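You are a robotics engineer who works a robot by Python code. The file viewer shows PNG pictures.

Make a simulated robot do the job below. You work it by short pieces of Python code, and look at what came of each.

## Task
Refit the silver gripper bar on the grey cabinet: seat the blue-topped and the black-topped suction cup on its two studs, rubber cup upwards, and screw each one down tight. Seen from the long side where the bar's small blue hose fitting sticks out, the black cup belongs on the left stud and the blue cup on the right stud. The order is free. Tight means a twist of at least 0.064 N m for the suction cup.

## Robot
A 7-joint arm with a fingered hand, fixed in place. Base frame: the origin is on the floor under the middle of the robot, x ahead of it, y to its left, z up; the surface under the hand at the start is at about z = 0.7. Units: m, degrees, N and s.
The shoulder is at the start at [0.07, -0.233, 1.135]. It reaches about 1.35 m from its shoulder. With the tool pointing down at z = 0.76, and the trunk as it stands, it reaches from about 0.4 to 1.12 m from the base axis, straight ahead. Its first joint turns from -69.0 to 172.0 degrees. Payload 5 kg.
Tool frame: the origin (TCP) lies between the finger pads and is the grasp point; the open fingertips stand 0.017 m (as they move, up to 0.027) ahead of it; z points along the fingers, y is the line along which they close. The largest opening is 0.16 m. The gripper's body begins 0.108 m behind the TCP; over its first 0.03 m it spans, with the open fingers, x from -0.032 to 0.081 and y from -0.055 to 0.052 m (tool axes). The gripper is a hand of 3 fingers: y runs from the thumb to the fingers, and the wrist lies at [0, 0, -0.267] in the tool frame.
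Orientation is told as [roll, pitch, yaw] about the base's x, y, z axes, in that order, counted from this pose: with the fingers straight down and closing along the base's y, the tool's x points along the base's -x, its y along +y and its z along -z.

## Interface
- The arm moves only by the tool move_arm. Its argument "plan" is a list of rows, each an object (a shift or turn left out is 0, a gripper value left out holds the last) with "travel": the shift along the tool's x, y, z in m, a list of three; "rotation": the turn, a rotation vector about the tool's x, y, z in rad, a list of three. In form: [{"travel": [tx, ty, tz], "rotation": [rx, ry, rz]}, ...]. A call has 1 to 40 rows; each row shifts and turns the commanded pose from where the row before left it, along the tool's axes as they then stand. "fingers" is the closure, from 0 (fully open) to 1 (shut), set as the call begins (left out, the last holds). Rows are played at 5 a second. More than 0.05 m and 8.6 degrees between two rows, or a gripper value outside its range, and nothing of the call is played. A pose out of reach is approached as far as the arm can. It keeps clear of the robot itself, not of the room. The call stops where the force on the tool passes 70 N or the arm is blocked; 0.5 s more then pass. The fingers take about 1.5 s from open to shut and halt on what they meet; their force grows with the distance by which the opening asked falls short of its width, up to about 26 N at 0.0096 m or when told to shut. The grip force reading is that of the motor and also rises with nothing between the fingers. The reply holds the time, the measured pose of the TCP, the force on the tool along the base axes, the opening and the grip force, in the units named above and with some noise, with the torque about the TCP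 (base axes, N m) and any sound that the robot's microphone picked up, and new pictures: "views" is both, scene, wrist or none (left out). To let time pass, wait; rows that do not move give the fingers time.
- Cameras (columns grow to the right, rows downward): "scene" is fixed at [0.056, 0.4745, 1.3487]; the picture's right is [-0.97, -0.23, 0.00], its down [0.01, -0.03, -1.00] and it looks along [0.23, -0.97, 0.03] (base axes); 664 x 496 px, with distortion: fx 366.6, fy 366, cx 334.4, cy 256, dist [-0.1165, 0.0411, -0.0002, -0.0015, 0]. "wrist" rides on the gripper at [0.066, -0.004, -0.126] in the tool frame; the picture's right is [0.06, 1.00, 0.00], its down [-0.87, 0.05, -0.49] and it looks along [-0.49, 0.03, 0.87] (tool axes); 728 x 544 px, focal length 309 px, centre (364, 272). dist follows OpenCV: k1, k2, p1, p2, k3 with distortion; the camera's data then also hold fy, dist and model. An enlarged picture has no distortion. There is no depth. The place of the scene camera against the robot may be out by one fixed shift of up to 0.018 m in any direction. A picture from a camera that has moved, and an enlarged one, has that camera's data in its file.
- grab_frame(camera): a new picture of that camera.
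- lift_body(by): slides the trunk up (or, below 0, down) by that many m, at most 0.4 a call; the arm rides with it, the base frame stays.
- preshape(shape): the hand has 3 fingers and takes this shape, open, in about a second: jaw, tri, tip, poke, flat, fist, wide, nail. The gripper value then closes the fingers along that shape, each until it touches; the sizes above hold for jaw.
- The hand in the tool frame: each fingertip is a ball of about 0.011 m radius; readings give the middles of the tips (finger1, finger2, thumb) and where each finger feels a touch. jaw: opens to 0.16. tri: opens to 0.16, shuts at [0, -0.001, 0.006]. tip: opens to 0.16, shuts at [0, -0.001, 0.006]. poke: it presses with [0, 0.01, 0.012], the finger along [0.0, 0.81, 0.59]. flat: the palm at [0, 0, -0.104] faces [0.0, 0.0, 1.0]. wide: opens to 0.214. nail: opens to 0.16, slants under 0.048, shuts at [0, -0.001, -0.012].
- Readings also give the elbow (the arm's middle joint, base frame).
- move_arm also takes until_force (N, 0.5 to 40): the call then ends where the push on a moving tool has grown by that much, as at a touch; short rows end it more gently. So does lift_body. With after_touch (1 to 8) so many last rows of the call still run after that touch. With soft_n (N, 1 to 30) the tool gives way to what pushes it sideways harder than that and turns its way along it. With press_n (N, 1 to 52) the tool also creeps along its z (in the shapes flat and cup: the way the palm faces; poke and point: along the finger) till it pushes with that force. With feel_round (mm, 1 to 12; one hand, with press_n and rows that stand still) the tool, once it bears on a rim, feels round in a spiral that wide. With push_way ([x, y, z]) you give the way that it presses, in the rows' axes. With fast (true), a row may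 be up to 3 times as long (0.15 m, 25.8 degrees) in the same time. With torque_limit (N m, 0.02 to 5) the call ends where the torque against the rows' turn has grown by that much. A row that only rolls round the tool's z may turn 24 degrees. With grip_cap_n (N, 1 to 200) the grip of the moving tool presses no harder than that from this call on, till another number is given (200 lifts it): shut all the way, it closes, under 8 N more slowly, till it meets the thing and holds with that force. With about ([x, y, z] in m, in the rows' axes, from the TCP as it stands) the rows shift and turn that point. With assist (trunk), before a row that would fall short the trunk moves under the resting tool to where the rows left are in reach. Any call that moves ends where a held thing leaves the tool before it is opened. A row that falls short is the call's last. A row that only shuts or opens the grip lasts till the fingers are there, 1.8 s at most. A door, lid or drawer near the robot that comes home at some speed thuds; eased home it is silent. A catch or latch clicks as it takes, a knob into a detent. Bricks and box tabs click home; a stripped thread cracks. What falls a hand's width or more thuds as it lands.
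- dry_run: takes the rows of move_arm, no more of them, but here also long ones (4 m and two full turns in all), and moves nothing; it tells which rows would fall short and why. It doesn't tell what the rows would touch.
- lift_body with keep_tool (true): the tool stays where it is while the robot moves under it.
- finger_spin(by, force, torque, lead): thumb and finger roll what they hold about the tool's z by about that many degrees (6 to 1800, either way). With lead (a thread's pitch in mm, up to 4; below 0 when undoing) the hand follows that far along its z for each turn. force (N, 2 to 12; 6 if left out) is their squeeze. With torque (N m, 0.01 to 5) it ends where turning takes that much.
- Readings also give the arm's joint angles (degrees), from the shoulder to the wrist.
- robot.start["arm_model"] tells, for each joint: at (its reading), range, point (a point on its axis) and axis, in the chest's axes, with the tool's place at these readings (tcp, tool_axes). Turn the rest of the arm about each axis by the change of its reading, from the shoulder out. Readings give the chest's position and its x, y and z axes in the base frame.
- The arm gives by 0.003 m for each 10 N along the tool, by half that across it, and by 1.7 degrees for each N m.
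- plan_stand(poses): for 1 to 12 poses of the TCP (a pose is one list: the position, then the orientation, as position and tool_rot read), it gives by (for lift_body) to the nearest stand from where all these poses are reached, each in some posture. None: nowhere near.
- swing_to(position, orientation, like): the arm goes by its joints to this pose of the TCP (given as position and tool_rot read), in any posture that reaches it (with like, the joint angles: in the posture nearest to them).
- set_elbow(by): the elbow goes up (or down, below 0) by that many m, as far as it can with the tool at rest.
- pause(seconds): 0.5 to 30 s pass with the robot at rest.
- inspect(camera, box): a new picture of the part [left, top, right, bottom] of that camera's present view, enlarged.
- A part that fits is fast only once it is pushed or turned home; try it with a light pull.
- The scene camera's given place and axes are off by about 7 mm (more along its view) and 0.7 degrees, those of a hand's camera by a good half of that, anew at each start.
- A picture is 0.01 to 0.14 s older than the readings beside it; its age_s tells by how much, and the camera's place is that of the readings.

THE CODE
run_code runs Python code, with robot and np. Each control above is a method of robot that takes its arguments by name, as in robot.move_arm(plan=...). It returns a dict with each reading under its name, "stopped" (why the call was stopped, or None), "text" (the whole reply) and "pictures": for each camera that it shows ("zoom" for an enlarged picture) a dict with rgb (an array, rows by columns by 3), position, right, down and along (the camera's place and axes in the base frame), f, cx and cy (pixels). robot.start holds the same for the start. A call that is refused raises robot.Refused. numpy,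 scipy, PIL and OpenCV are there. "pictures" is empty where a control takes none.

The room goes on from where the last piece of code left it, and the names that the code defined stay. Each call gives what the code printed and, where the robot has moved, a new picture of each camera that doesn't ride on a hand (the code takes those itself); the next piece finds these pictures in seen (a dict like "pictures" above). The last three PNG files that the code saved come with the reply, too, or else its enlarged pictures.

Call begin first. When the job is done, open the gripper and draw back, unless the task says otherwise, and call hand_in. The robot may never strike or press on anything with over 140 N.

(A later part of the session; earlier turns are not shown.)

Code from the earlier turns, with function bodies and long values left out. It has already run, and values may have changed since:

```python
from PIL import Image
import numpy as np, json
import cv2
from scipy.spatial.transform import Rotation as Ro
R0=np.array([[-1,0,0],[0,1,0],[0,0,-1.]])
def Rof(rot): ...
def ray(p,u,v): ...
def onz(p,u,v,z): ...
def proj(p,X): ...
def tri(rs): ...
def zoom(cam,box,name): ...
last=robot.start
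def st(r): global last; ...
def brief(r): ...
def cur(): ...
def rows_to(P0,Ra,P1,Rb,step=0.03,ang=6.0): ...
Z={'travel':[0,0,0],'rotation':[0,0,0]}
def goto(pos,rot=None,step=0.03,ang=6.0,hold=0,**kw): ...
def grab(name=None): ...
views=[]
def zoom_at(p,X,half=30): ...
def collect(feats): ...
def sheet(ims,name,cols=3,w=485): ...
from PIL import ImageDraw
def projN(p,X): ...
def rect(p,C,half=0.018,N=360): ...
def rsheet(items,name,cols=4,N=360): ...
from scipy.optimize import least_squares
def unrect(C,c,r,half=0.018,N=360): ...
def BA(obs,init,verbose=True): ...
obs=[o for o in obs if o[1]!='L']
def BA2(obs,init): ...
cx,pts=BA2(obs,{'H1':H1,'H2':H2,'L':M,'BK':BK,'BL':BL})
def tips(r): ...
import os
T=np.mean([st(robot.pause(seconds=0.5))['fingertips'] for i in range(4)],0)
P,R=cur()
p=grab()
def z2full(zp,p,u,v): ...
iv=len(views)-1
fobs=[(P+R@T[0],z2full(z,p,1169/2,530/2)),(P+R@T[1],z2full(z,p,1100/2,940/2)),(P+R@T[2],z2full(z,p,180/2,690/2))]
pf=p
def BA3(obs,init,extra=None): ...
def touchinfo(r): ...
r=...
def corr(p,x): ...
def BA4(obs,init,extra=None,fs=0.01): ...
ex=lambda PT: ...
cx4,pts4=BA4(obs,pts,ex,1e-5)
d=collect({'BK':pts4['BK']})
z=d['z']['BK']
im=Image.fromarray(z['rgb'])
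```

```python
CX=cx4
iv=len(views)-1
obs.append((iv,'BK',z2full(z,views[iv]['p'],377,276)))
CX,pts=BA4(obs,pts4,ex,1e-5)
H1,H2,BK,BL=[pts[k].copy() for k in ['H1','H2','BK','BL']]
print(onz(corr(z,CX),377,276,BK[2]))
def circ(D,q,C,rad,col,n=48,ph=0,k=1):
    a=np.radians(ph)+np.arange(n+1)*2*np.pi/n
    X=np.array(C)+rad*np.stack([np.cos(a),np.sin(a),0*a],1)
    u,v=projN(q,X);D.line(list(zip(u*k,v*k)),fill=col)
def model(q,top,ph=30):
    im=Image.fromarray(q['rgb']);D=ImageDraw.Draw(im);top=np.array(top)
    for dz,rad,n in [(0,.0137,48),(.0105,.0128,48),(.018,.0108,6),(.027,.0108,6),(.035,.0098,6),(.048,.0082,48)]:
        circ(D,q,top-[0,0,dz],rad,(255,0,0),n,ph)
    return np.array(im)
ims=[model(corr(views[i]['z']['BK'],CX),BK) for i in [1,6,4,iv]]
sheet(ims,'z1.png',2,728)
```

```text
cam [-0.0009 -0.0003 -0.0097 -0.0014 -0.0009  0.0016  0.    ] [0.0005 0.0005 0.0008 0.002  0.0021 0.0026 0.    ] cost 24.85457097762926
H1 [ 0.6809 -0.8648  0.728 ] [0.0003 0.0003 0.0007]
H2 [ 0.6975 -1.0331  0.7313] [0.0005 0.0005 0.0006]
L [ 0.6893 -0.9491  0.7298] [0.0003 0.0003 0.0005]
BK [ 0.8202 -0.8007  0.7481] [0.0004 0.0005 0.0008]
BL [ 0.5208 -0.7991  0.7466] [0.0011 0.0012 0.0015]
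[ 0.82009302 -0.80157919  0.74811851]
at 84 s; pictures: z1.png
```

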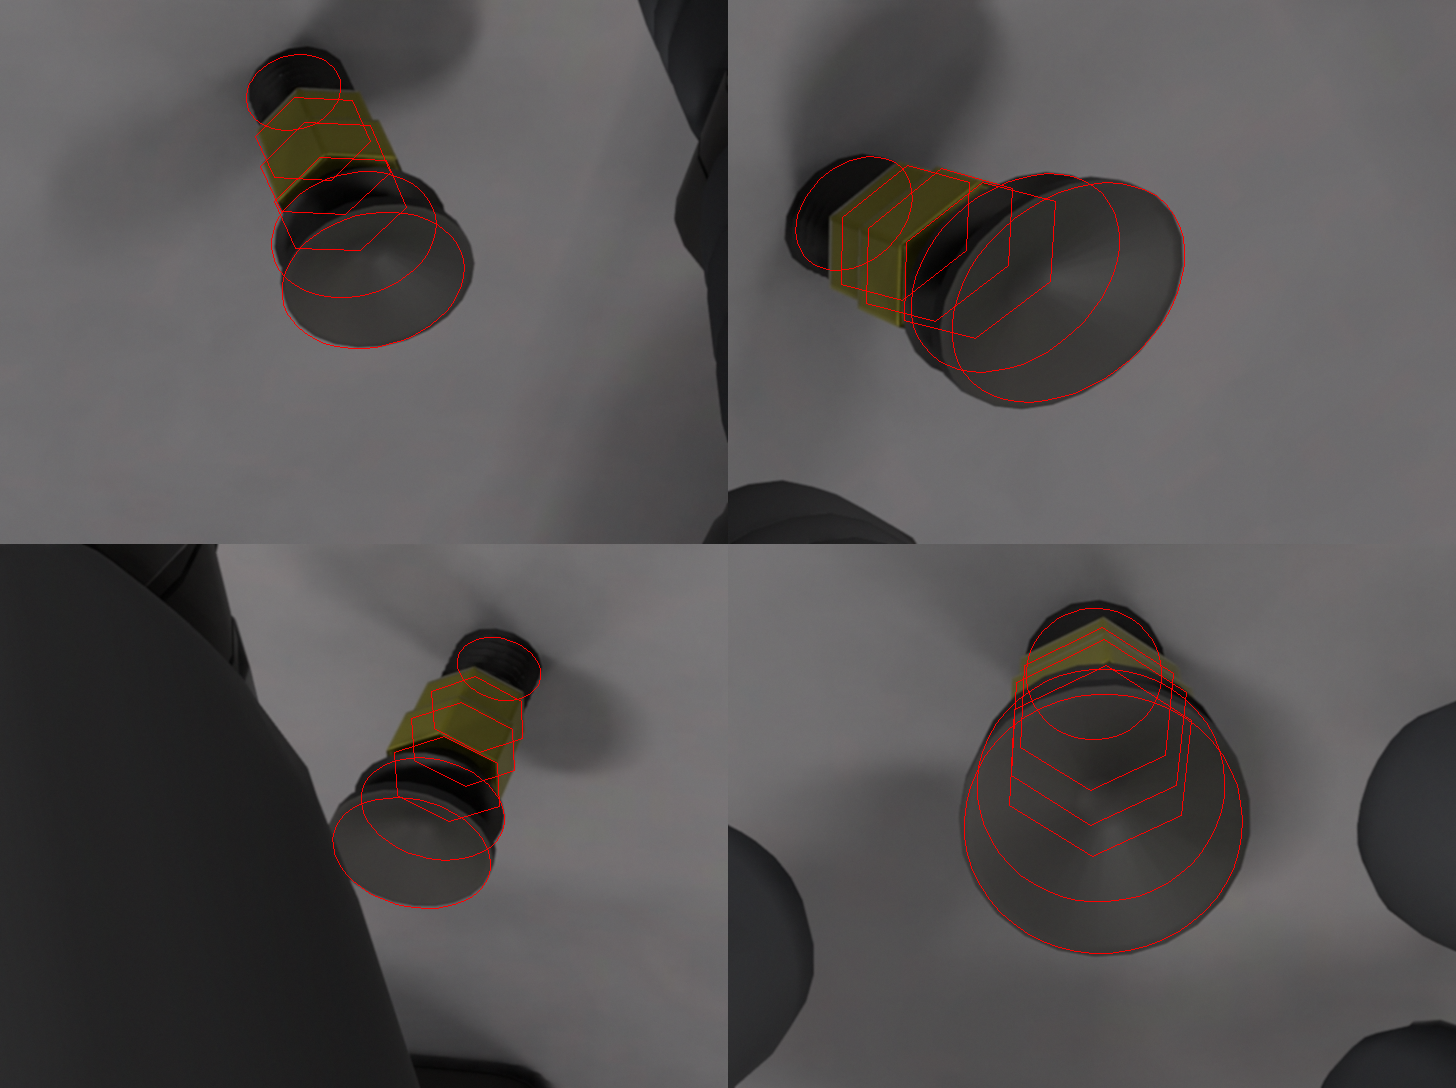

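```python
def fine(pos,rot,tol=0.0005,n=4,**kw):
    for i in range(n):
        P,R=cur()
        e=np.array(pos)-P;a=np.degrees(np.linalg.norm(Ro.from_matrix(R.T@Rof(rot)).as_rotvec()))
        if np.abs(e).max()<tol and a<0.35: break
        goto(pos,rot,hold=1,**kw)
G=np.array([0.8232,-0.8012,0.7325])
goto([G[0],G[1],0.76],[0,0,90],step=0.01,hold=1)
goto(G,[0,0,90],step=0.005,hold=1,until_force=3)
fine(G,[0,0,90])
def look(box=None,tag=''):
    P,R=cur()
    a=robot.inspect(camera='wrist',box=[270,170,470,320])['pictures']['zoom']
    sp=seen['scene'] if 'seen' in globals() else robot.start['pictures']['scene']
    sp=robot.start['pictures']['scene']
    K=np.array([[sp['f'],0,sp['cx']],[0,sp.get('fy',sp['f']),sp['cy']],[0,0,1]])
    d=P-sp['position'];c=np.array([[d@sp['right'],d@sp['down'],d@sp['along']]])
    u,v=cv2.projectPoints(c,np.zeros(3),np.zeros(3),K,np.array(sp['dist'],float))[0][0,0]
    b=robot.inspect(camera='scene',box=[int(u-24),int(v-20),int(u+24),int(v+16)])['pictures']['zoom']
    sheet([a['rgb'],b['rgb']],f'look{tag}.png',2,728)
    return a,b
a,b=look()
```

```text
stopped=None time_s=85.3 position=[0.823, -0.8017, 0.7598] tool_rot=[0.1, -0.1, 90.0] wrist_force=[-0.9, -0.6, -0.1] moment=[-0.02, -0.01, 0.03] gripper_width=0.0447 grasp_force=0.0
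stopped=None time_s=86.9 position=[0.8229, -0.8002, 0.7319] tool_rot=[-0.2, 0.1, 90.3] wrist_force=[-1.1, 0.0, -0.7] moment=[-0.02, 0.02, -0.02] gripper_width=0.0447 grasp_force=0.1
stopped=None time_s=87.4 position=[0.8252, -0.8024, 0.7327] tool_rot=[-0.2, 0.1, 90.3] wrist_force=[0.1, 0.7, 0.7] moment=[-0.01, 0.01, 0.0] gripper_width=0.0447 grasp_force=0.0
stopped=None time_s=88.2 position=[0.8227, -0.8002, 0.7329] tool_rot=[-0.1, 0.1, 89.8] wrist_force=[0.4, -0.3, 0.6] moment=[-0.06, -0.02, -0.02] gripper_width=0.0447 grasp_force=0.1
stopped=None time_s=89.0 position=[0.823, -0.8004, 0.7324] tool_rot=[-0.1, 0.1, 89.8] wrist_force=[-0.2, 0.5, -0.2] moment=[-0.02, 0.0, 0.0] gripper_width=0.0447 grasp_force=0.1
stopped=None time_s=89.8 position=[0.8244, -0.8023, 0.7315] tool_rot=[0.2, 0.1, 90.1] wrist_force=[-0.9, 0.3, -0.3] moment=[0.0, 0.0, 0.01] gripper_width=0.0447 grasp_force=0.0
at 90 s; pictures: scene, look.png
```

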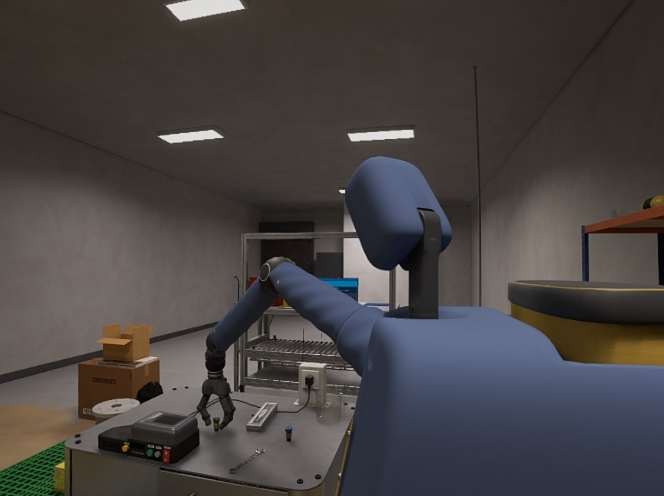

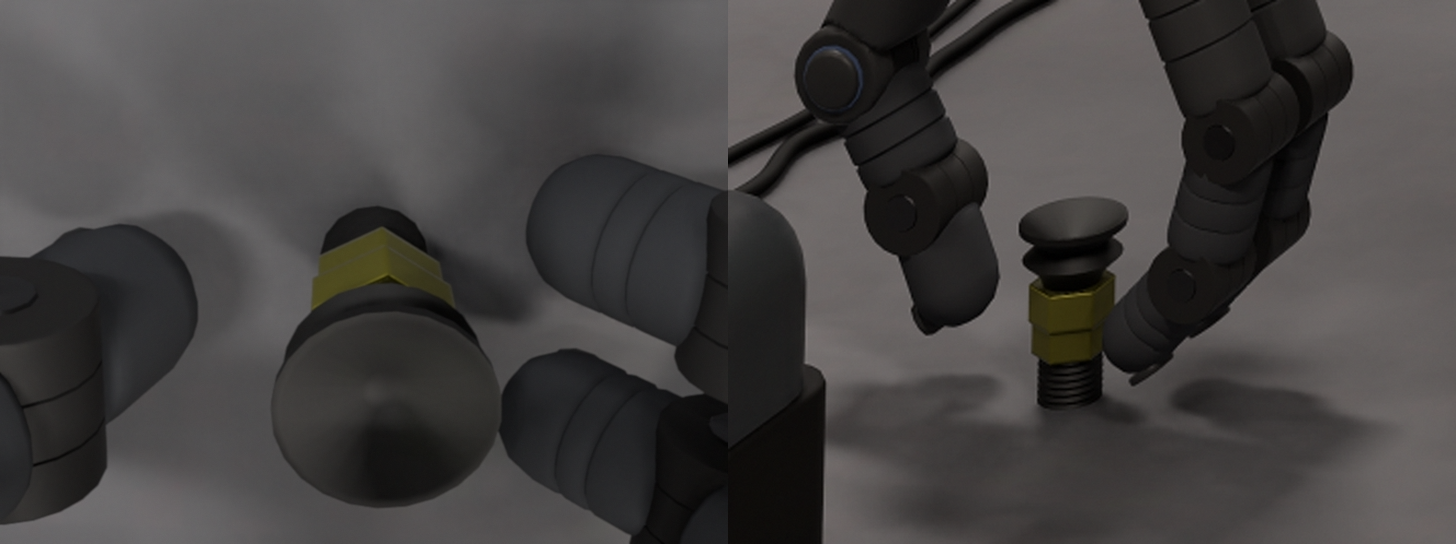

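```python
def nudge(d,hold=1,**kw):
    P,R=cur()
    r=st(robot.move_arm(plan=[{'travel':(R.T@np.array(d,float)).tolist()}]+[Z]*hold,**kw));brief(r);return r
def fine(pos,tol=0.0006,n=5,g=0.5):
    for i in range(n):
        P,R=cur();e=np.array(pos)-P
        if np.abs(e).max()<tol: break
        nudge(g*e)
fine(G)
r=st(robot.move_arm(plan=[Z]*4,fingers=0.82,grip_cap_n=5));brief(r);print(r['fingertips'],r.get('touch'))
r=st(robot.move_arm(plan=[Z]*8,fingers=1.0,grip_cap_n=5));print(r['text'])
a,b=look()
```

```text
stopped=None time_s=90.7 position=[0.8224, -0.8025, 0.7325] tool_rot=[0.2, 0.0, 90.1] wrist_force=[0.2, 1.0, 0.2] moment=[0.0, -0.01, 0.0] gripper_width=0.0447 grasp_force=0.0
stopped=None time_s=91.2 position=[0.8224, -0.8012, 0.7332] tool_rot=[0.2, 0.1, 90.1] wrist_force=[-0.7, 0.0, -0.6] moment=[0.0, 0.02, 0.0] gripper_width=0.0447 grasp_force=0.0
stopped=None time_s=91.7 position=[0.8235, -0.8032, 0.7325] tool_rot=[0.2, 0.0, 90.1] wrist_force=[0.0, -0.1, -0.4] moment=[0.01, 0.01, 0.02] gripper_width=0.0447 grasp_force=0.0
stopped=None time_s=92.2 position=[0.823, -0.8004, 0.7321] tool_rot=[0.2, 0.1, 90.1] wrist_force=[-0.7, -0.1, 0.4] moment=[-0.01, 0.01, 0.0] gripper_width=0.0447 grasp_force=0.1
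stopped=None time_s=92.7 position=[0.8232, -0.8004, 0.7321] tool_rot=[0.2, 0.0, 90.1] wrist_force=[0.4, 0.9, 0.5] moment=[-0.04, 0.04, 0.02] gripper_width=0.0447 grasp_force=0.0
stopped=None time_s=94.3 position=[0.8232, -0.8005, 0.7321] tool_rot=[0.2, 0.0, 90.1] wrist_force=[0.3, 0.7, 0.4] moment=[0.03, -0.03, -0.01] gripper_width=0.0287 grasp_force=0.0
[[0.0152, 0.0242, 0.0074], [-0.0156, 0.0252, 0.0064], [-0.0002, -0.0257, 0.0044]] None
time_s: 96.7
position: [0.8231, -0.8005, 0.7323]
tool_rot: [0.2, 0.1, 90.1]
wrist_force: [-0.1, -0.2, -0.2]
mean force: [-0.11, -0.07, 0.43]
moment: [0.01, 0.03, -0.03]
gripper_width: 0.0101
grasp_force: 5.3
shape: tip
fingertips: [[0.015, 0.015, 0.0061], [-0.0163, 0.0168, 0.0065], [-0.0006, -0.0177, 0.0047]]
touch: [[0.0085, 0.0085, 0.0065], [-0.011, 0.0083, 0.0064], [-0.0005, -0.0073, 0.0057]]
joint angles: [-60.2, 142.1, -6.2, 65.6, -18.2, 46.4, -50.2]
elbow: [0.4724, -0.5797, 1.3224]
joints allow a turn about the tool's z of: [240.0, -130.0]
trunk travel left (down, up): [-0.527, 0.413]
chest position: [0.0057, -0.0064, 1.1369]
chest axes: [[1.0, 0.0, -0.0047], [0.0, 1.0, 0.0058], [0.0047, -0.0058, 1.0]]
at 97 s; pictures: scene, look.png
```

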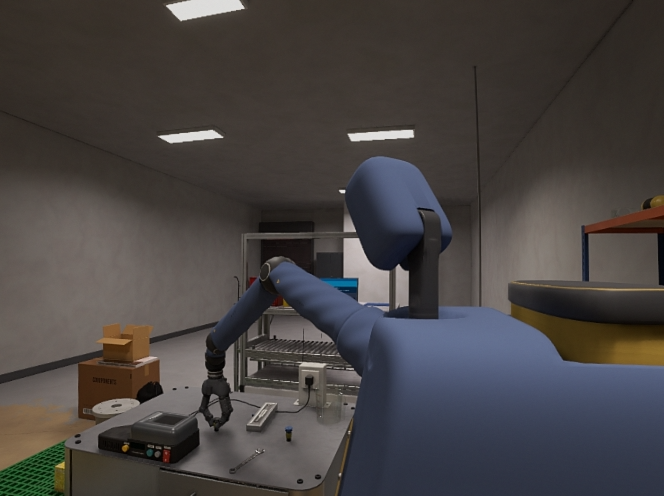

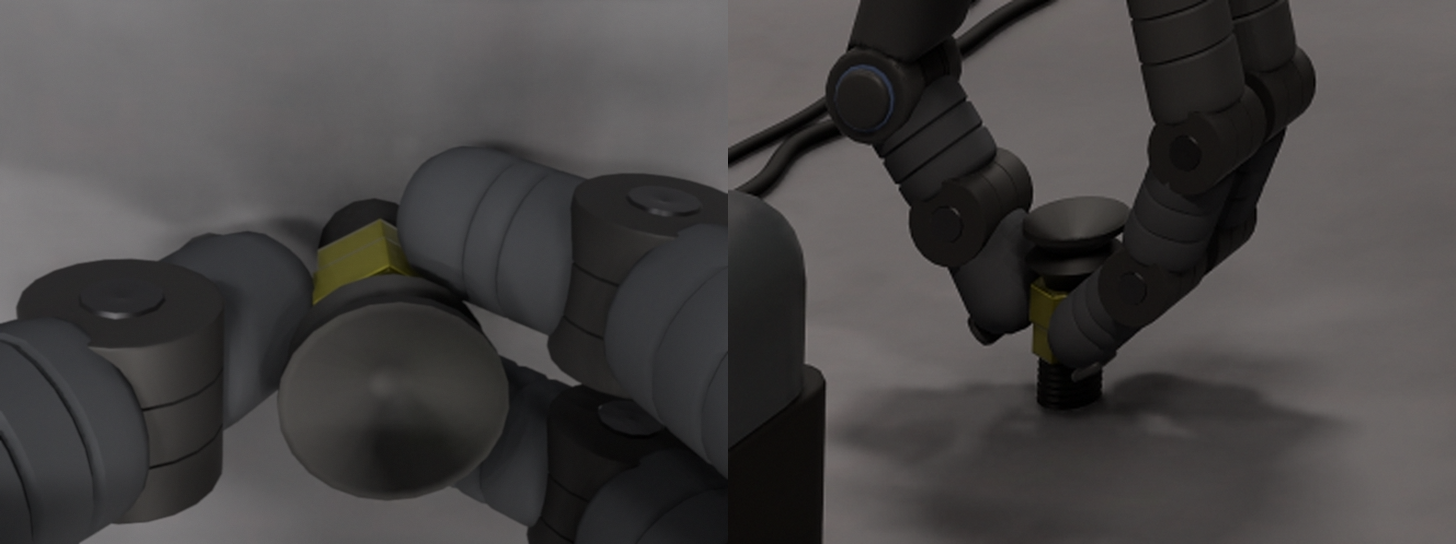

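```python
r=st(robot.move_arm(plan=[Z]*3,fingers=1.0,grip_cap_n=10));brief(r);print(r['fingertips'],r.get('touch'))
a0,b0=look(tag='0')
P0g,R0g=cur()
goto([G[0],G[1],0.80],[0,0,90],step=0.008,hold=2)
print(last['fingertips'],last.get('touch'),last.get('mean force'))
a,b=look()
zz=zoom('wrist',[320,205,430,320],'z1.png');print(zz['rgb'].shape)
```

```text
stopped=None time_s=97.4 position=[0.8231, -0.8005, 0.732] tool_rot=[0.2, 0.1, 90.1] wrist_force=[-0.1, 0.1, 0.2] moment=[0.02, 0.0, 0.0] gripper_width=0.0112 grasp_force=10.4
[[0.015, 0.015, 0.0061], [-0.0151, 0.0164, 0.0069], [-0.0003, -0.016, 0.0036]] [[0.0089, 0.0091, 0.0056], [-0.0098, 0.0087, 0.006], [-0.0002, -0.0062, 0.0053]]
stopped=None time_s=99.8 position=[0.8231, -0.803, 0.8009] tool_rot=[0.2, 0.0, 90.1] wrist_force=[0.4, -0.2, -0.5] moment=[-0.02, -0.05, 0.01] gripper_width=0.0113 grasp_force=10.0
[[0.015, 0.015, 0.0061], [-0.0151, 0.0164, 0.0069], [-0.0003, -0.016, 0.0036]] [[0.0091, 0.0091, 0.0062], [-0.0106, 0.0093, 0.006], [-0.0008, -0.0078, 0.005]] [0.14, 0.31, 0.0]
(544, 728, 3)
at 100 s; pictures: scene, look0.png, look.png, z1.png
```

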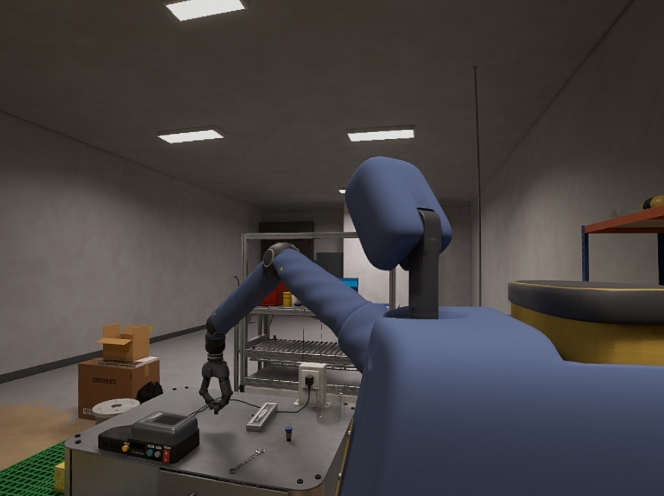

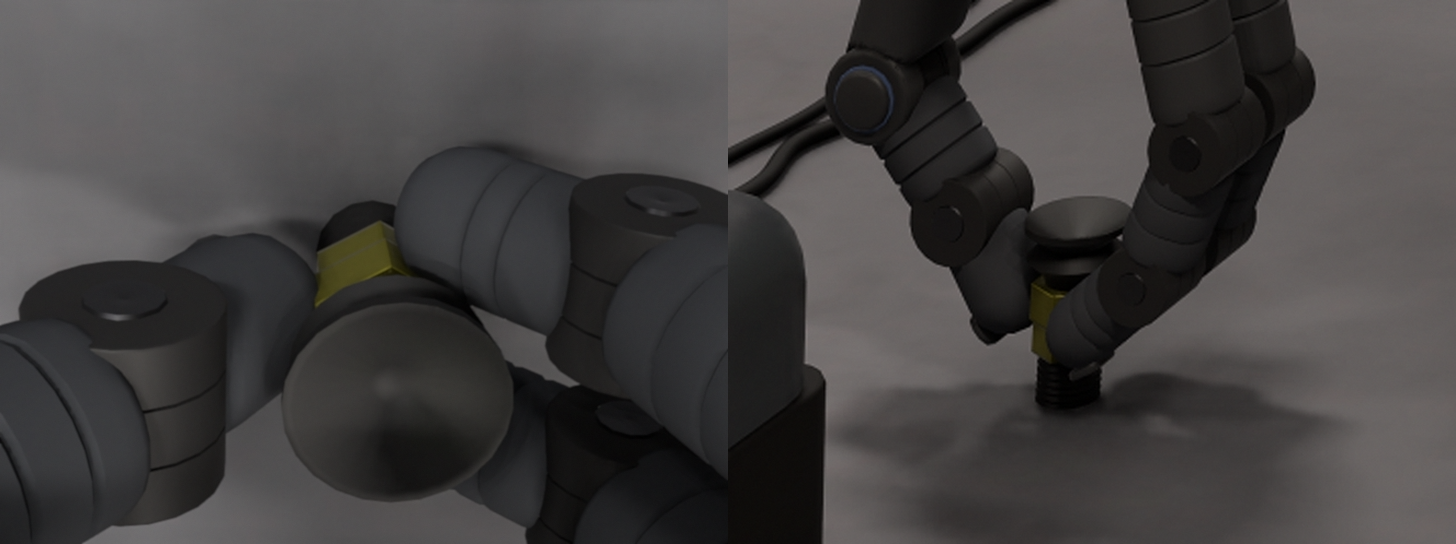

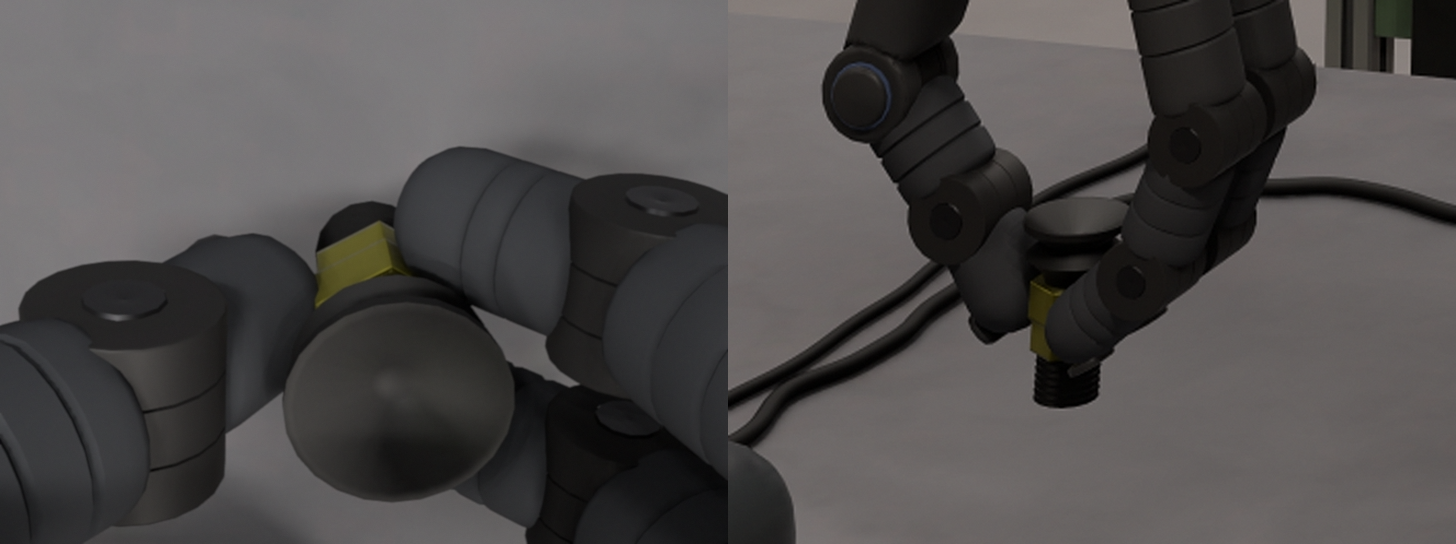

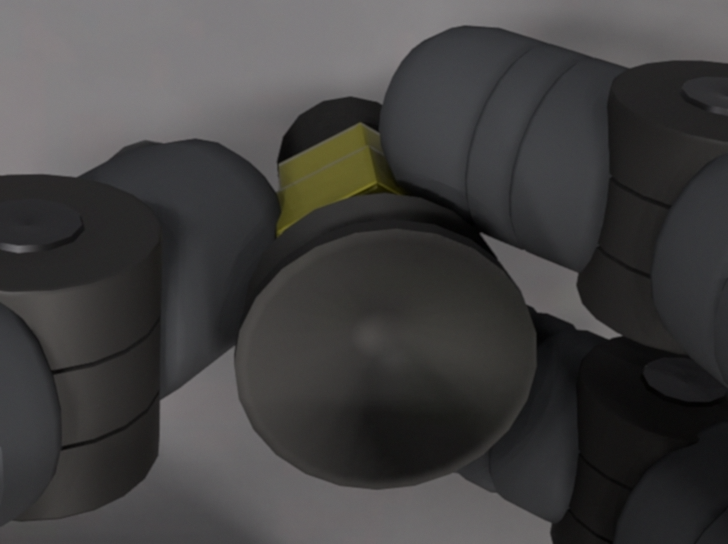

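```python
def totool(q,P,R):
    t=dict(q);t['position']=R.T@(q['position']-P)
    for k in ['right','down','along']: t[k]=R.T@q[k]
    return t
def fitcirc(q,pix,z,r0=None,axis=None):
    X=np.array([onz(q,u,v,z) for u,v in pix])[:,:2]
    f=lambda c:np.linalg.norm(X-c[:2],axis=1)-(c[2] if r0 is None else r0)
    s=least_squares(f,[*X.mean(0),0.01] if r0 is None else [0,0.003,0.],x_scale=0.001)
    return s.x,np.abs(s.fun).max()
P,R=cur()
qt=totool(corr(zz,CX),P,R)
print(fitcirc(qt,[(236,358),(537,352),(385,488),(388,230),(280,452),(490,452),(280,266),(495,265)],-0.0165))
print(fitcirc(qt,[(279,160),(290,130),(318,105),(350,97),(380,102)],0.032,0.0084))
print(fitcirc(qt,[(279,160),(290,130),(318,105),(350,97),(380,102)],0.032))
# reference: the upright cup in the picture before the grip, same method
qq=corr(views[iv]['z']['BK'],CX)
print(fitcirc(qq,[(232,275),(522,275),(377,411),(377,142),(272,372),(478,372)],0.7485))
print(fitcirc(qq,[(300,106),(313,80),(340,60),(372,56),(402,65),(425,85),(436,110)],0.700))
```

```text
(array([-0.00197355,  0.00466053,  0.01422476]), np.float64(0.00019568378016249915))
(array([-0.00236452,  0.0022619 ,  0.        ]), np.float64(0.00019453180706282928))
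(array([-0.00294814,  0.00267416,  0.0089861 ]), np.float64(3.740937146478121e-05))
(array([ 0.82009838, -0.80111724,  0.01421417]), np.float64(7.290292272847838e-05))
(array([ 0.82014806, -0.80144481,  0.00845971]), np.float64(0.00010357448504058273))
at 100 s; pictures: none, as the robot has not moved
```

```python
ctop=np.array([-0.0020,0.0047,-0.0165]);cbase=np.array([-0.0024,0.0023,0.032])
Nn=np.array([-0.004,0.010,1.0]);Nn/=np.linalg.norm(Nn)
def align(Rb,ax_tool,target):
    a=Rb@ax_tool;a=a/np.linalg.norm(a);v=np.cross(a,target)
    return Ro.from_rotvec(v/np.linalg.norm(v)*np.arcsin(np.linalg.norm(v))).as_matrix()@Rb
def rotof(R): return Ro.from_matrix(R@R0.T).as_euler('xyz',degrees=True)
Rins=align(Rof([0,0,90]),cbase-ctop,-Nn);print(rotof(Rins))
Rv=align(Rof([0,0,90]),np.array([0,0,1.]),-Nn);print(rotof(Rv))
goto([0.80,-0.84,0.82],Rins,step=0.02)
goto(H2+Nn*0.045-Rins@cbase,Rins,step=0.02,hold=3)
d=collect({'H2':H2})
Image.fromarray(d['p']['rgb']).save('w.png')
rsheet([(0,rect(corr(d['z']['H2'],CX),H2))],'z1.png',1)
a,b=look()
```

```text
[ 2.60370125  1.04487091 89.99352477]
[-0.2291819   0.57293411 89.99885413]
stopped=None time_s=100.9 position=[0.8009, -0.8394, 0.8197] tool_rot=[2.5, 0.7, 90.2] wrist_force=[0.1, -0.3, -0.2] moment=[0.01, 0.05, 0.03] gripper_width=0.0113 grasp_force=10.6
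stopped=None time_s=104.5 position=[0.6996, -1.0339, 0.8088] tool_rot=[2.7, 1.4, 89.7] wrist_force=[-0.6, 0.1, -0.8] moment=[0.04, -0.01, 0.01] gripper_width=0.0111 grasp_force=10.2
at 105 s; pictures: scene, w.png, z1.png, look.png
```

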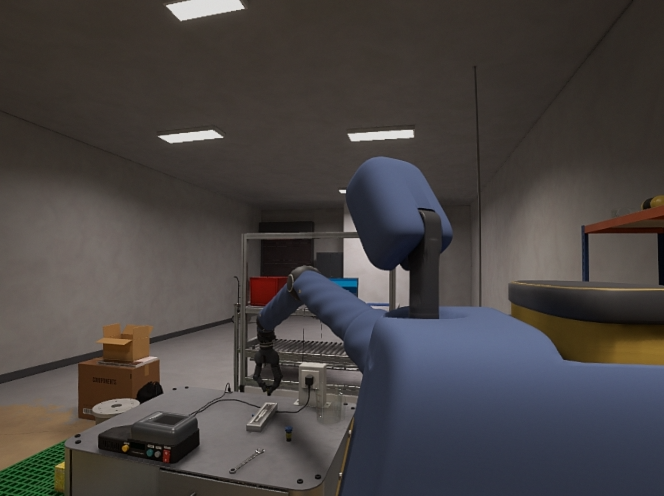

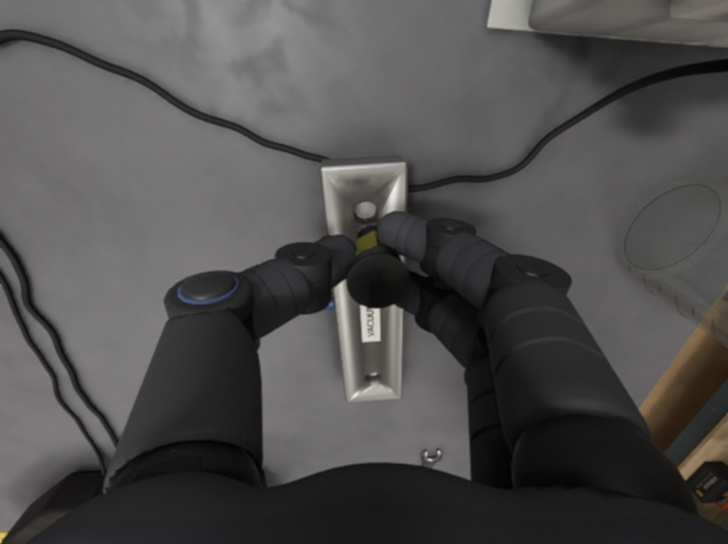

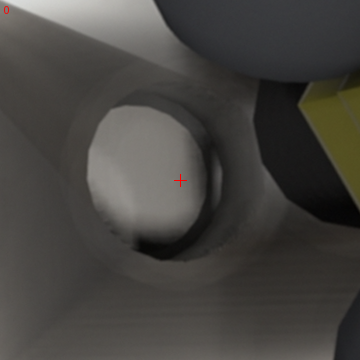

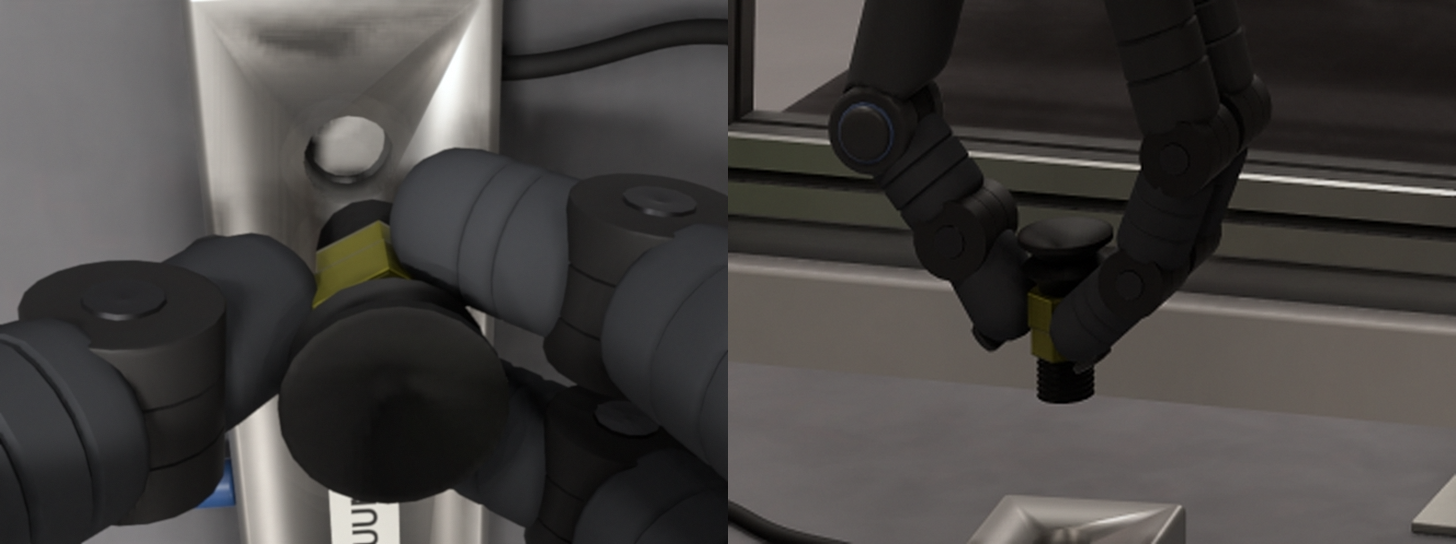

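```python
H2b=H2+[-0.0004,-0.0004,0]
ctop=np.array([-0.0022,0.0041,-0.0165]);cbase=np.array([-0.0025,0.0024,0.032])
Rins=align(Rof([0,0,90]),cbase-ctop,-Nn);print(rotof(Rins))
goto(H2b+Nn*0.02-Rins@cbase,Rins,step=0.008,hold=2)
goto(H2b+Nn*0.004-Rins@cbase,Rins,step=0.004,hold=2,until_force=3)
def baseerr(H):
    P,R=cur();B=P+R@cbase;e=B-H;h=e@Nn
    print('base offset mm',((e-h*Nn)*1000).round(1),'height',round(h*1000,1),'tilt',np.degrees(R@(ctop-cbase)/np.linalg.norm(ctop-cbase)-Nn).round(1)[:2]);return e-h*Nn
for i in range(4):
    e=baseerr(H2b)
    if np.abs(e).max()<0.0005: break
    nudge(-0.6*e)
baseerr(H2b)
a,b=look()
```

```text
[ 1.77823795  0.92709797 89.99289581]
stopped=None time_s=106.9 position=[0.6993, -1.0347, 0.7825] tool_rot=[1.7, 0.6, 90.0] wrist_force=[0.3, -0.8, 0.4] moment=[0.0, 0.02, -0.02] gripper_width=0.0111 grasp_force=9.8
stopped=None time_s=108.4 position=[0.7019, -1.0363, 0.7679] tool_rot=[1.8, 1.0, 90.0] wrist_force=[0.3, -0.7, 0.5] moment=[0.02, -0.01, 0.02] gripper_width=0.0111 grasp_force=9.7
base offset mm [ 1.4 -0.9  0. ] height 4.6 tilt [0.  0.1]
stopped=None time_s=109.2 position=[0.7008, -1.0364, 0.7685] tool_rot=[1.8, 1.0, 90.0] wrist_force=[0.1, -0.2, 0.3] moment=[0.0, 0.01, 0.02] gripper_width=0.011 grasp_force=9.9
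base offset mm [ 0.3 -1.   0. ] height 5.2 tilt [0.  0.1]
stopped=None time_s=109.7 position=[0.7008, -1.0364, 0.7684] tool_rot=[1.8, 1.0, 90.0] wrist_force=[0.5, 0.0, -0.6] moment=[0.01, -0.03, 0.01] gripper_width=0.0106 grasp_force=10.3
base offset mm [ 0.3 -1.   0. ] height 5.1 tilt [0.  0.1]
stopped=None time_s=110.5 position=[0.7006, -1.0345, 0.7679] tool_rot=[1.8, 1.0, 90.0] wrist_force=[-0.2, 0.0, -0.3] moment=[-0.02, 0.01, 0.01] gripper_width=0.0106 grasp_force=9.8
base offset mm [ 0.1  0.9 -0. ] height 4.6 tilt [0.  0.1]
stopped=None time_s=111.0 position=[0.6985, -1.0337, 0.7685] tool_rot=[1.8, 1.0, 90.0] wrist_force=[-0.7, -0.1, 0.0] moment=[0.0, 0.01, 0.04] gripper_width=0.0106 grasp_force=10.4
base offset mm [-2.   1.7 -0. ] height 5.2 tilt [0.  0.1]
at 111 s; pictures: scene, look.png
```

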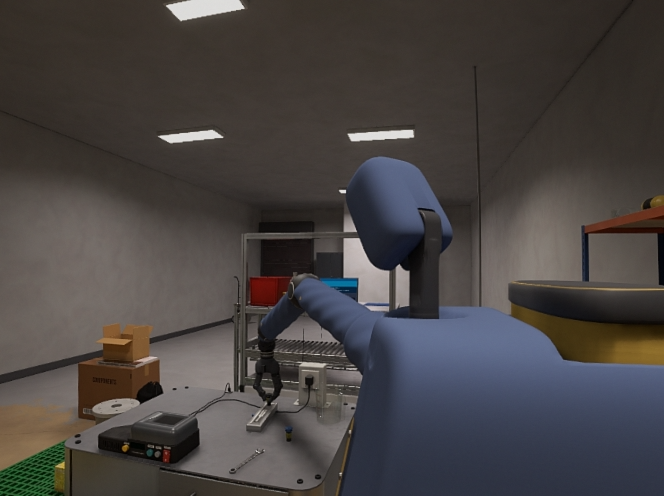

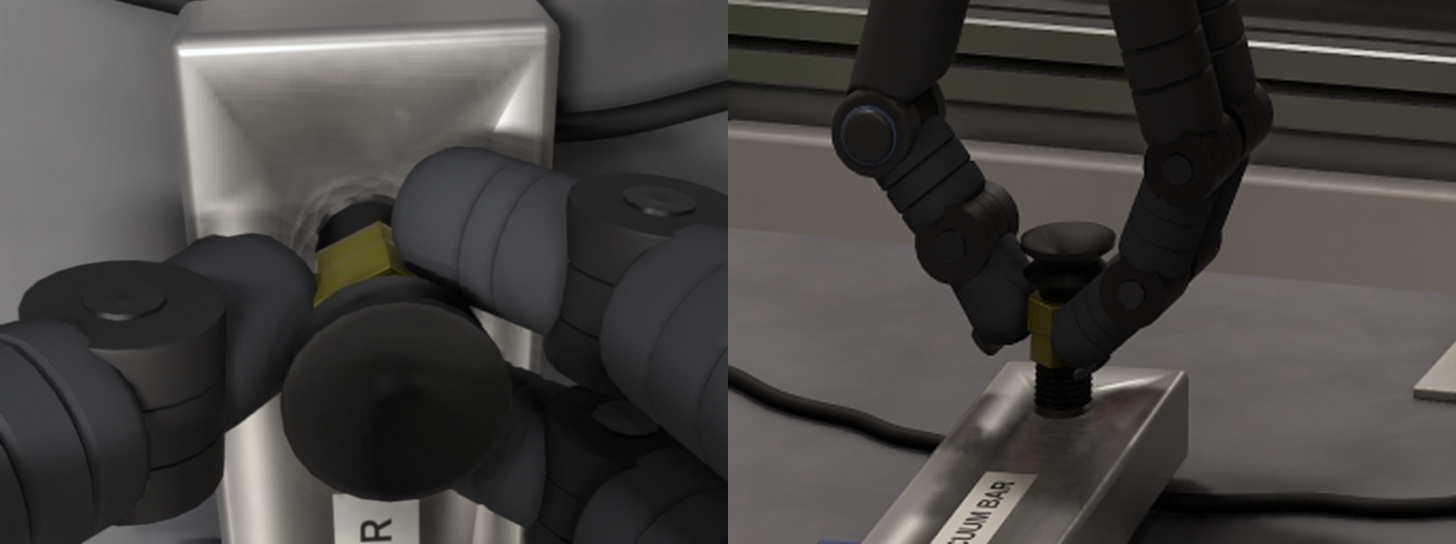

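```python
offs=[];rots=[]
for v in views:
    R=Rof(v['rot']);p=v['p']
    offs.append(R.T@(p['position']-v['P']))
    A=np.stack([p['right'],p['down'],p['along']],1);rots.append(R.T@A)
offs=np.array(offs);print((offs*1000).round(1))
Rm=Ro.from_matrix(np.array(rots)).mean();print(np.degrees((Rm.inv()*Ro.from_matrix(np.array(rots))).as_rotvec()).round(2))
zz=zoom('wrist',[335,200,400,250],'t.png');q=corr(zz,CX)
im=Image.fromarray(zz['rgb']);D=ImageDraw.Draw(im)
circ(D,q,H2b,0.00875,(255,0,0));P,R=cur();circ(D,q,P+R@cbase,0.0084,(0,255,0))
sheet([zz['rgb'],np.array(im)],'z1.png',2,728);os.remove('t.png')
print(R.T@(zz['position']-P))
```

```text
[[  65.    -4.5 -126.9]
 [  64.9   -4.2 -125.7]
 [  65.7   -4.9 -127.4]
 [  64.3   -5.9 -126.2]
 [  66.1   -5.5 -125.3]
 [  65.4   -5.  -125.8]
 [  65.5   -3.8 -126.5]
 [  67.    -2.9 -124.8]
 [  65.7   -5.  -126.9]
 [  66.8   -5.4 -125.7]
 [  65.6   -4.7 -126.5]]
[[ 0.02  0.01  0.01]
 [-0.    0.19  0.01]
 [ 0.   -0.03 -0.03]
 [ 0.07 -0.03  0.14]
 [ 0.04  0.01  0.04]
 [ 0.05  0.02  0.18]
 [-0.01  0.03 -0.12]
 [-0.11 -0.01 -0.08]
 [ 0.02 -0.14 -0.08]
 [-0.02  0.05 -0.05]
 [-0.05 -0.1  -0.02]]
[ 0.06720656 -0.00724155 -0.12613595]
at 111 s; pictures: z1.png
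```

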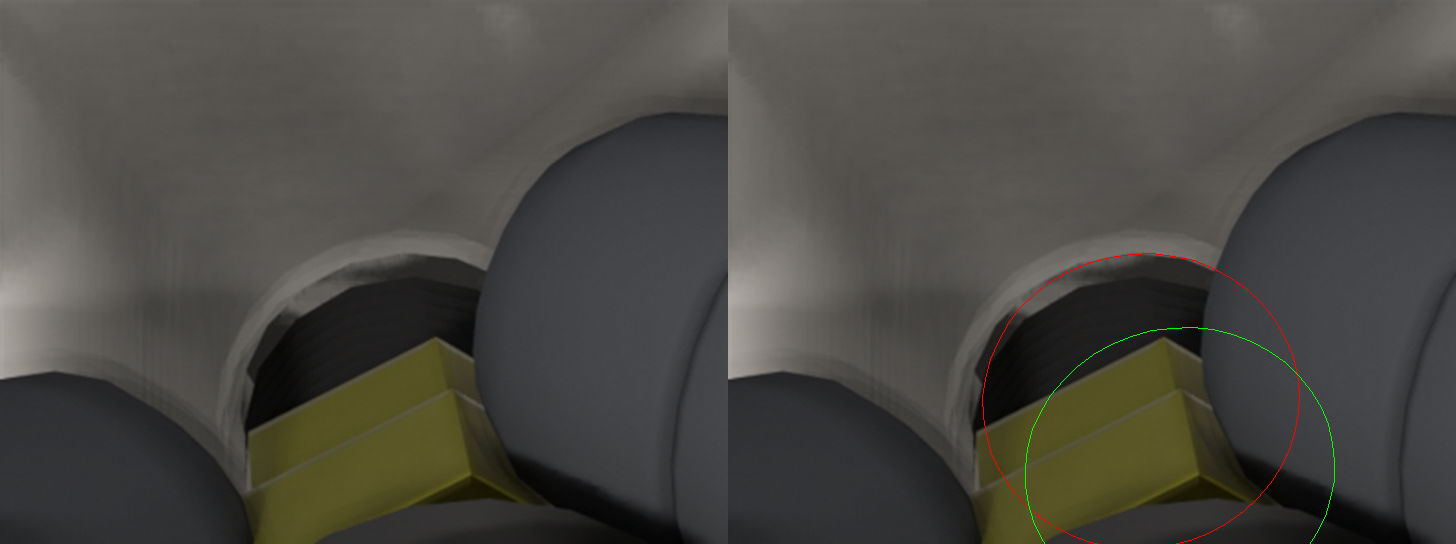

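```python
OFF=offs.mean(0);RC=Rm.as_matrix();print(OFF)
def pose_of(p):
    A=np.stack([p['right'],p['down'],p['along']],1);U,_,Vt=np.linalg.svd(A);A=U@Vt
    R=A@RC.T
    return np.array(p['position'])-R@OFF,R
def cur():
    return pose_of(robot.grab_frame(camera='wrist')['pictures']['wrist'])
def brief(r):
    P,R=cur()
    print(f"stop={r.get('stopped')} t={r.get('time_s')} P={P.round(4)} rot={rotof(R).round(1)} F={r.get('mean force',r.get('wrist_force'))} M={r.get('moment')} w={r.get('gripper_width')} g={r.get('grasp_force')}")
P,R=pose_of(zz);print(P,rotof(R))
qt=totool(corr(zz,CX),P,R)
print(fitcirc(qt,[(248,420),(262,365),(300,318),(350,288),(420,277),(475,288)],0.032,0.0084))
qt=totool(corr(a,CX),*pose_of(a))
print(fitcirc(qt,[(281,402),(511,398),(396,500),(398,303),(315,472),(476,472)],-0.0165))
qt=totool(corr(a0,CX),*pose_of(a0));print(pose_of(a0)[0])
```

```text
[ 0.06564169 -0.0047024  -0.12615543]
[ 0.70133469 -1.03507641  0.76850316] [ 1.65517172  0.91292504 90.01888441]
(array([-0.00105569,  0.00262353,  0.        ]), np.float64(0.00012077705145932364))
(array([-0.00081072,  0.00500212,  0.01417996]), np.float64(9.395440679313243e-05))
[ 0.82412393 -0.80063918  0.73204711]
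at 111 s; pictures: none, as the robot has not moved
```

```python
ctop=np.array([-0.0008,0.0049,-0.0165]);cbase=np.array([-0.00106,0.0026,0.032])
H2b=H2+[0.0,-0.0002,0]
Rins=align(Rof([0,0,90]),cbase-ctop,-Nn);print(rotof(Rins))
goto(H2b+Nn*0.003-Rins@cbase,Rins,hold=2)
for i in range(4):
    e=baseerr(H2b)
    if np.abs(e).max()<0.0003: break
    nudge(-0.8*e,hold=2)
baseerr(H2b)
def down(dist,step=0.001,**kw):
    P,R=cur();n=int(round(dist/step))
    r=st(robot.move_arm(plan=[{'travel':(R.T@(-Nn*step)).tolist()}]*n,**kw));brief(r);return r
r=down(0.016,until_force=2.5);print(r['text'])
baseerr(H2b)
r=st(robot.pause(seconds=0.6));brief(r)
a,b=look()
```

```text
[ 2.48581867  0.87970888 89.99070587]
stop=None t=112.0 P=[ 0.7009 -1.0328  0.7654] rot=[ 2.7  1.  90.1] F=[-0.29, -0.35, -0.55] M=[0.04, 0.02, 0.02] w=0.0106 g=10.3
base offset mm [-0.7  1.1 -0. ] height 2.2 tilt [0.2 0.1]
stop=None t=112.7 P=[ 0.7017 -1.0335  0.765 ] rot=[ 2.6  1.  90.1] F=[0.44, 0.22, 0.25] M=[-0.02, 0.03, 0.04] w=0.0106 g=9.8
base offset mm [ 0.2  0.3 -0. ] height 1.8 tilt [0.1 0.2]
stop=None t=113.4 P=[ 0.7016 -1.0335  0.7652] rot=[ 2.6  1.1 90.1] F=[0.19, 0.19, -0.42] M=[0.04, 0.02, -0.02] w=0.0106 g=9.7
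base offset mm [ 0.1  0.3 -0. ] height 2.0 tilt [0.1 0.2]
base offset mm [ 0.1  0.3 -0. ] height 2.0 tilt [0.1 0.2]
stop=stopped in row 16: the force on the tool changed by as much as was asked; the commanded pose now lies on the row's line, as far along as the tool got t=117.0 P=[ 0.6988 -1.0331  0.7543] rot=[ 2.8  0.5 90. ] F=[2.0, -1.1, -0.9] M=[-0.01, 0.0, 0.02] w=0.0105 g=10.0
time_s: 117.0
position: [0.6968, -1.0335, 0.7546]
tool_rot: [2.7, 0.6, 90.0]
wrist_force: [2.0, -1.1, -0.9]
moment: [-0.01, 0.0, 0.02]
gripper_width: 0.0105
grasp_force: 10.0
shape: tip
fingertips: [[0.0152, 0.0143, 0.006], [-0.0149, 0.0148, 0.005], [-0.0006, -0.0163, 0.0053]]
touch: [[0.0092, 0.0081, 0.0049], [-0.0102, 0.0089, 0.0057], [-0.0007, -0.0075, 0.0055]]
joint angles: [-64.7, 132.3, -20.2, 47.5, -3.3, 60.0, -53.6]
elbow: [0.4184, -0.6539, 1.2614]
joints allow a turn about the tool's z of: [240.0, -110.0]
trunk travel left (down, up): [-0.528, 0.412]
chest position: [0.0041, -0.0087, 1.1368]
chest axes: [[1.0, 0.0001, -0.0043], [0.0, 1.0, 0.007], [0.0043, -0.007, 1.0]]
stopped in row 16: the force on the tool changed by as much as was asked; the commanded pose now lies on the row's line, as far along as the tool got
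base offset mm [-2.9  1.  -0. ] height -8.8 tilt [ 0.3 -0.3]
stop=None t=117.6 P=[ 0.6988 -1.033   0.7545] rot=[ 2.7  0.6 90. ] F=[1.5, -3.04, -1.28] M=[0.01, -0.01, 0.03] w=0.0105 g=10.4
at 118 s; pictures: scene, look.png
```

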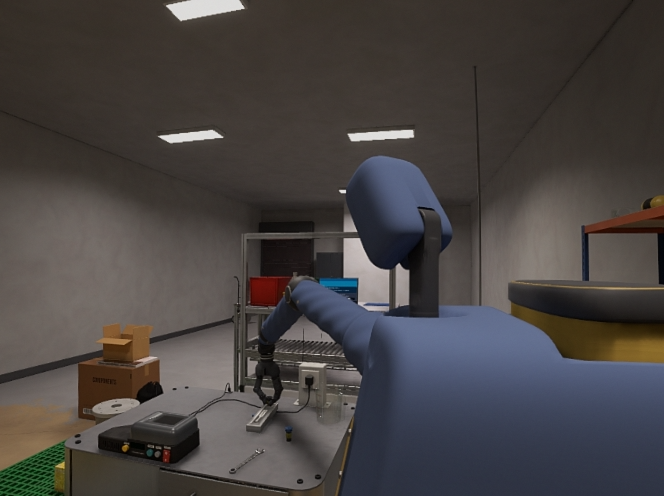

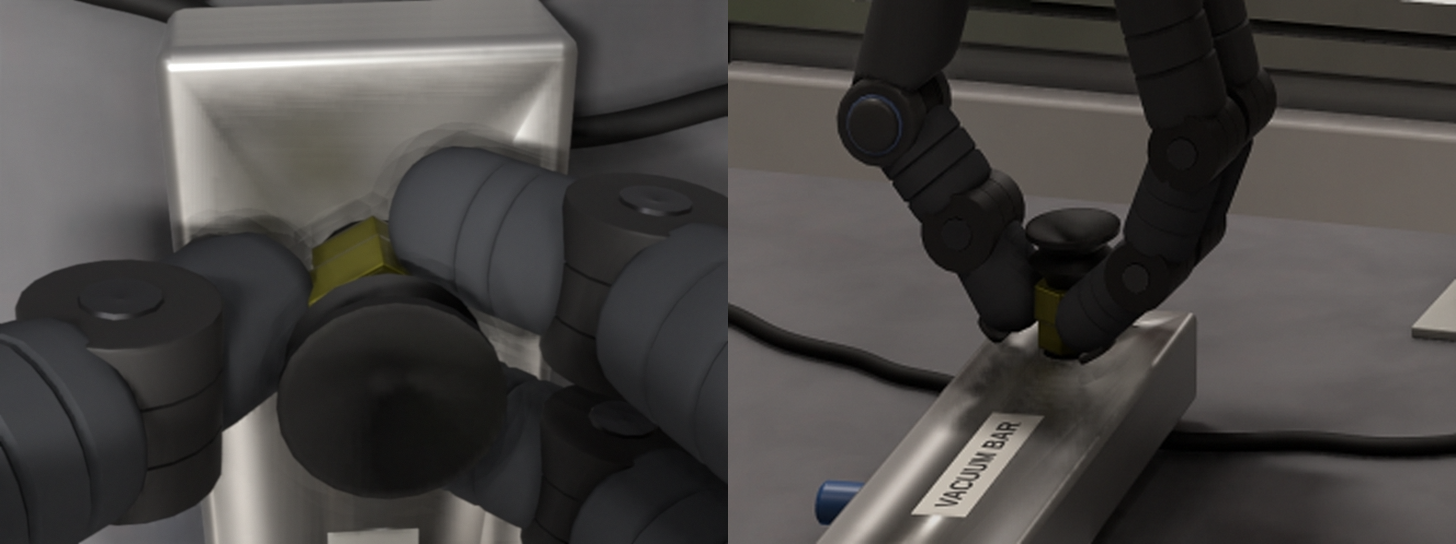

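```python
for i in range(3):
    e=baseerr(H2b)
    if np.abs(e).max()<0.0005: break
    nudge(-0.5*e,hold=3)
baseerr(H2b)
r=down(0.004,step=0.0005,until_force=2.5)
r=st(robot.pause(seconds=0.8));brief(r);baseerr(H2b);print(r.get('touch'))
a,b=look()
```

```text
base offset mm [-2.8  1.2 -0. ] height -8.7 tilt [ 0.3 -0.3]
stop=None t=118.5 P=[ 0.6971 -1.0326  0.7545] rot=[ 2.8  0.5 90.1] F=[0.72, -3.74, -1.45] M=[0.04, -0.05, -0.02] w=0.0109 g=9.5
base offset mm [-4.6  1.6 -0. ] height -8.6 tilt [ 0.4 -0.3]
stop=None t=119.4 P=[ 0.697  -1.0325  0.7544] rot=[ 2.8  0.5 90. ] F=[0.61, -3.04, -1.82] M=[0.03, 0.0, 0.02] w=0.0112 g=9.8
base offset mm [-4.6  1.7 -0. ] height -8.7 tilt [ 0.3 -0.4]
stop=None t=120.6 P=[ 0.6981 -1.0312  0.7545] rot=[ 2.8  0.5 90.1] F=[-0.64, -0.94, -1.46] M=[0.0, -0.02, 0.01] w=0.0113 g=10.1
base offset mm [-3.5  3.  -0. ] height -8.6 tilt [ 0.3 -0.3]
stop=stopped in row 7: the force on the tool changed by as much as was asked; the commanded pose now lies on the row's line, as far along as the tool got t=122.5 P=[ 0.6979 -1.0312  0.7541] rot=[ 2.8  0.6 90.1] F=[0.2, -0.6, 1.3] M=[-0.01, -0.01, 0.0] w=0.0103 g=9.5
stop=None t=123.3 P=[ 0.6978 -1.0312  0.7541] rot=[ 2.8  0.6 90.1] F=[0.46, -0.98, 1.63] M=[-0.03, 0.0, -0.01] w=0.0103 g=9.8
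base offset mm [-3.9  2.9 -0. ] height -9.1 tilt [ 0.3 -0.3]
[[0.0091, 0.0078, 0.0055], [-0.0096, 0.0094, 0.0051], [-0.0014, -0.0079, 0.0049]]
at 123 s; pictures: scene, look.png
```

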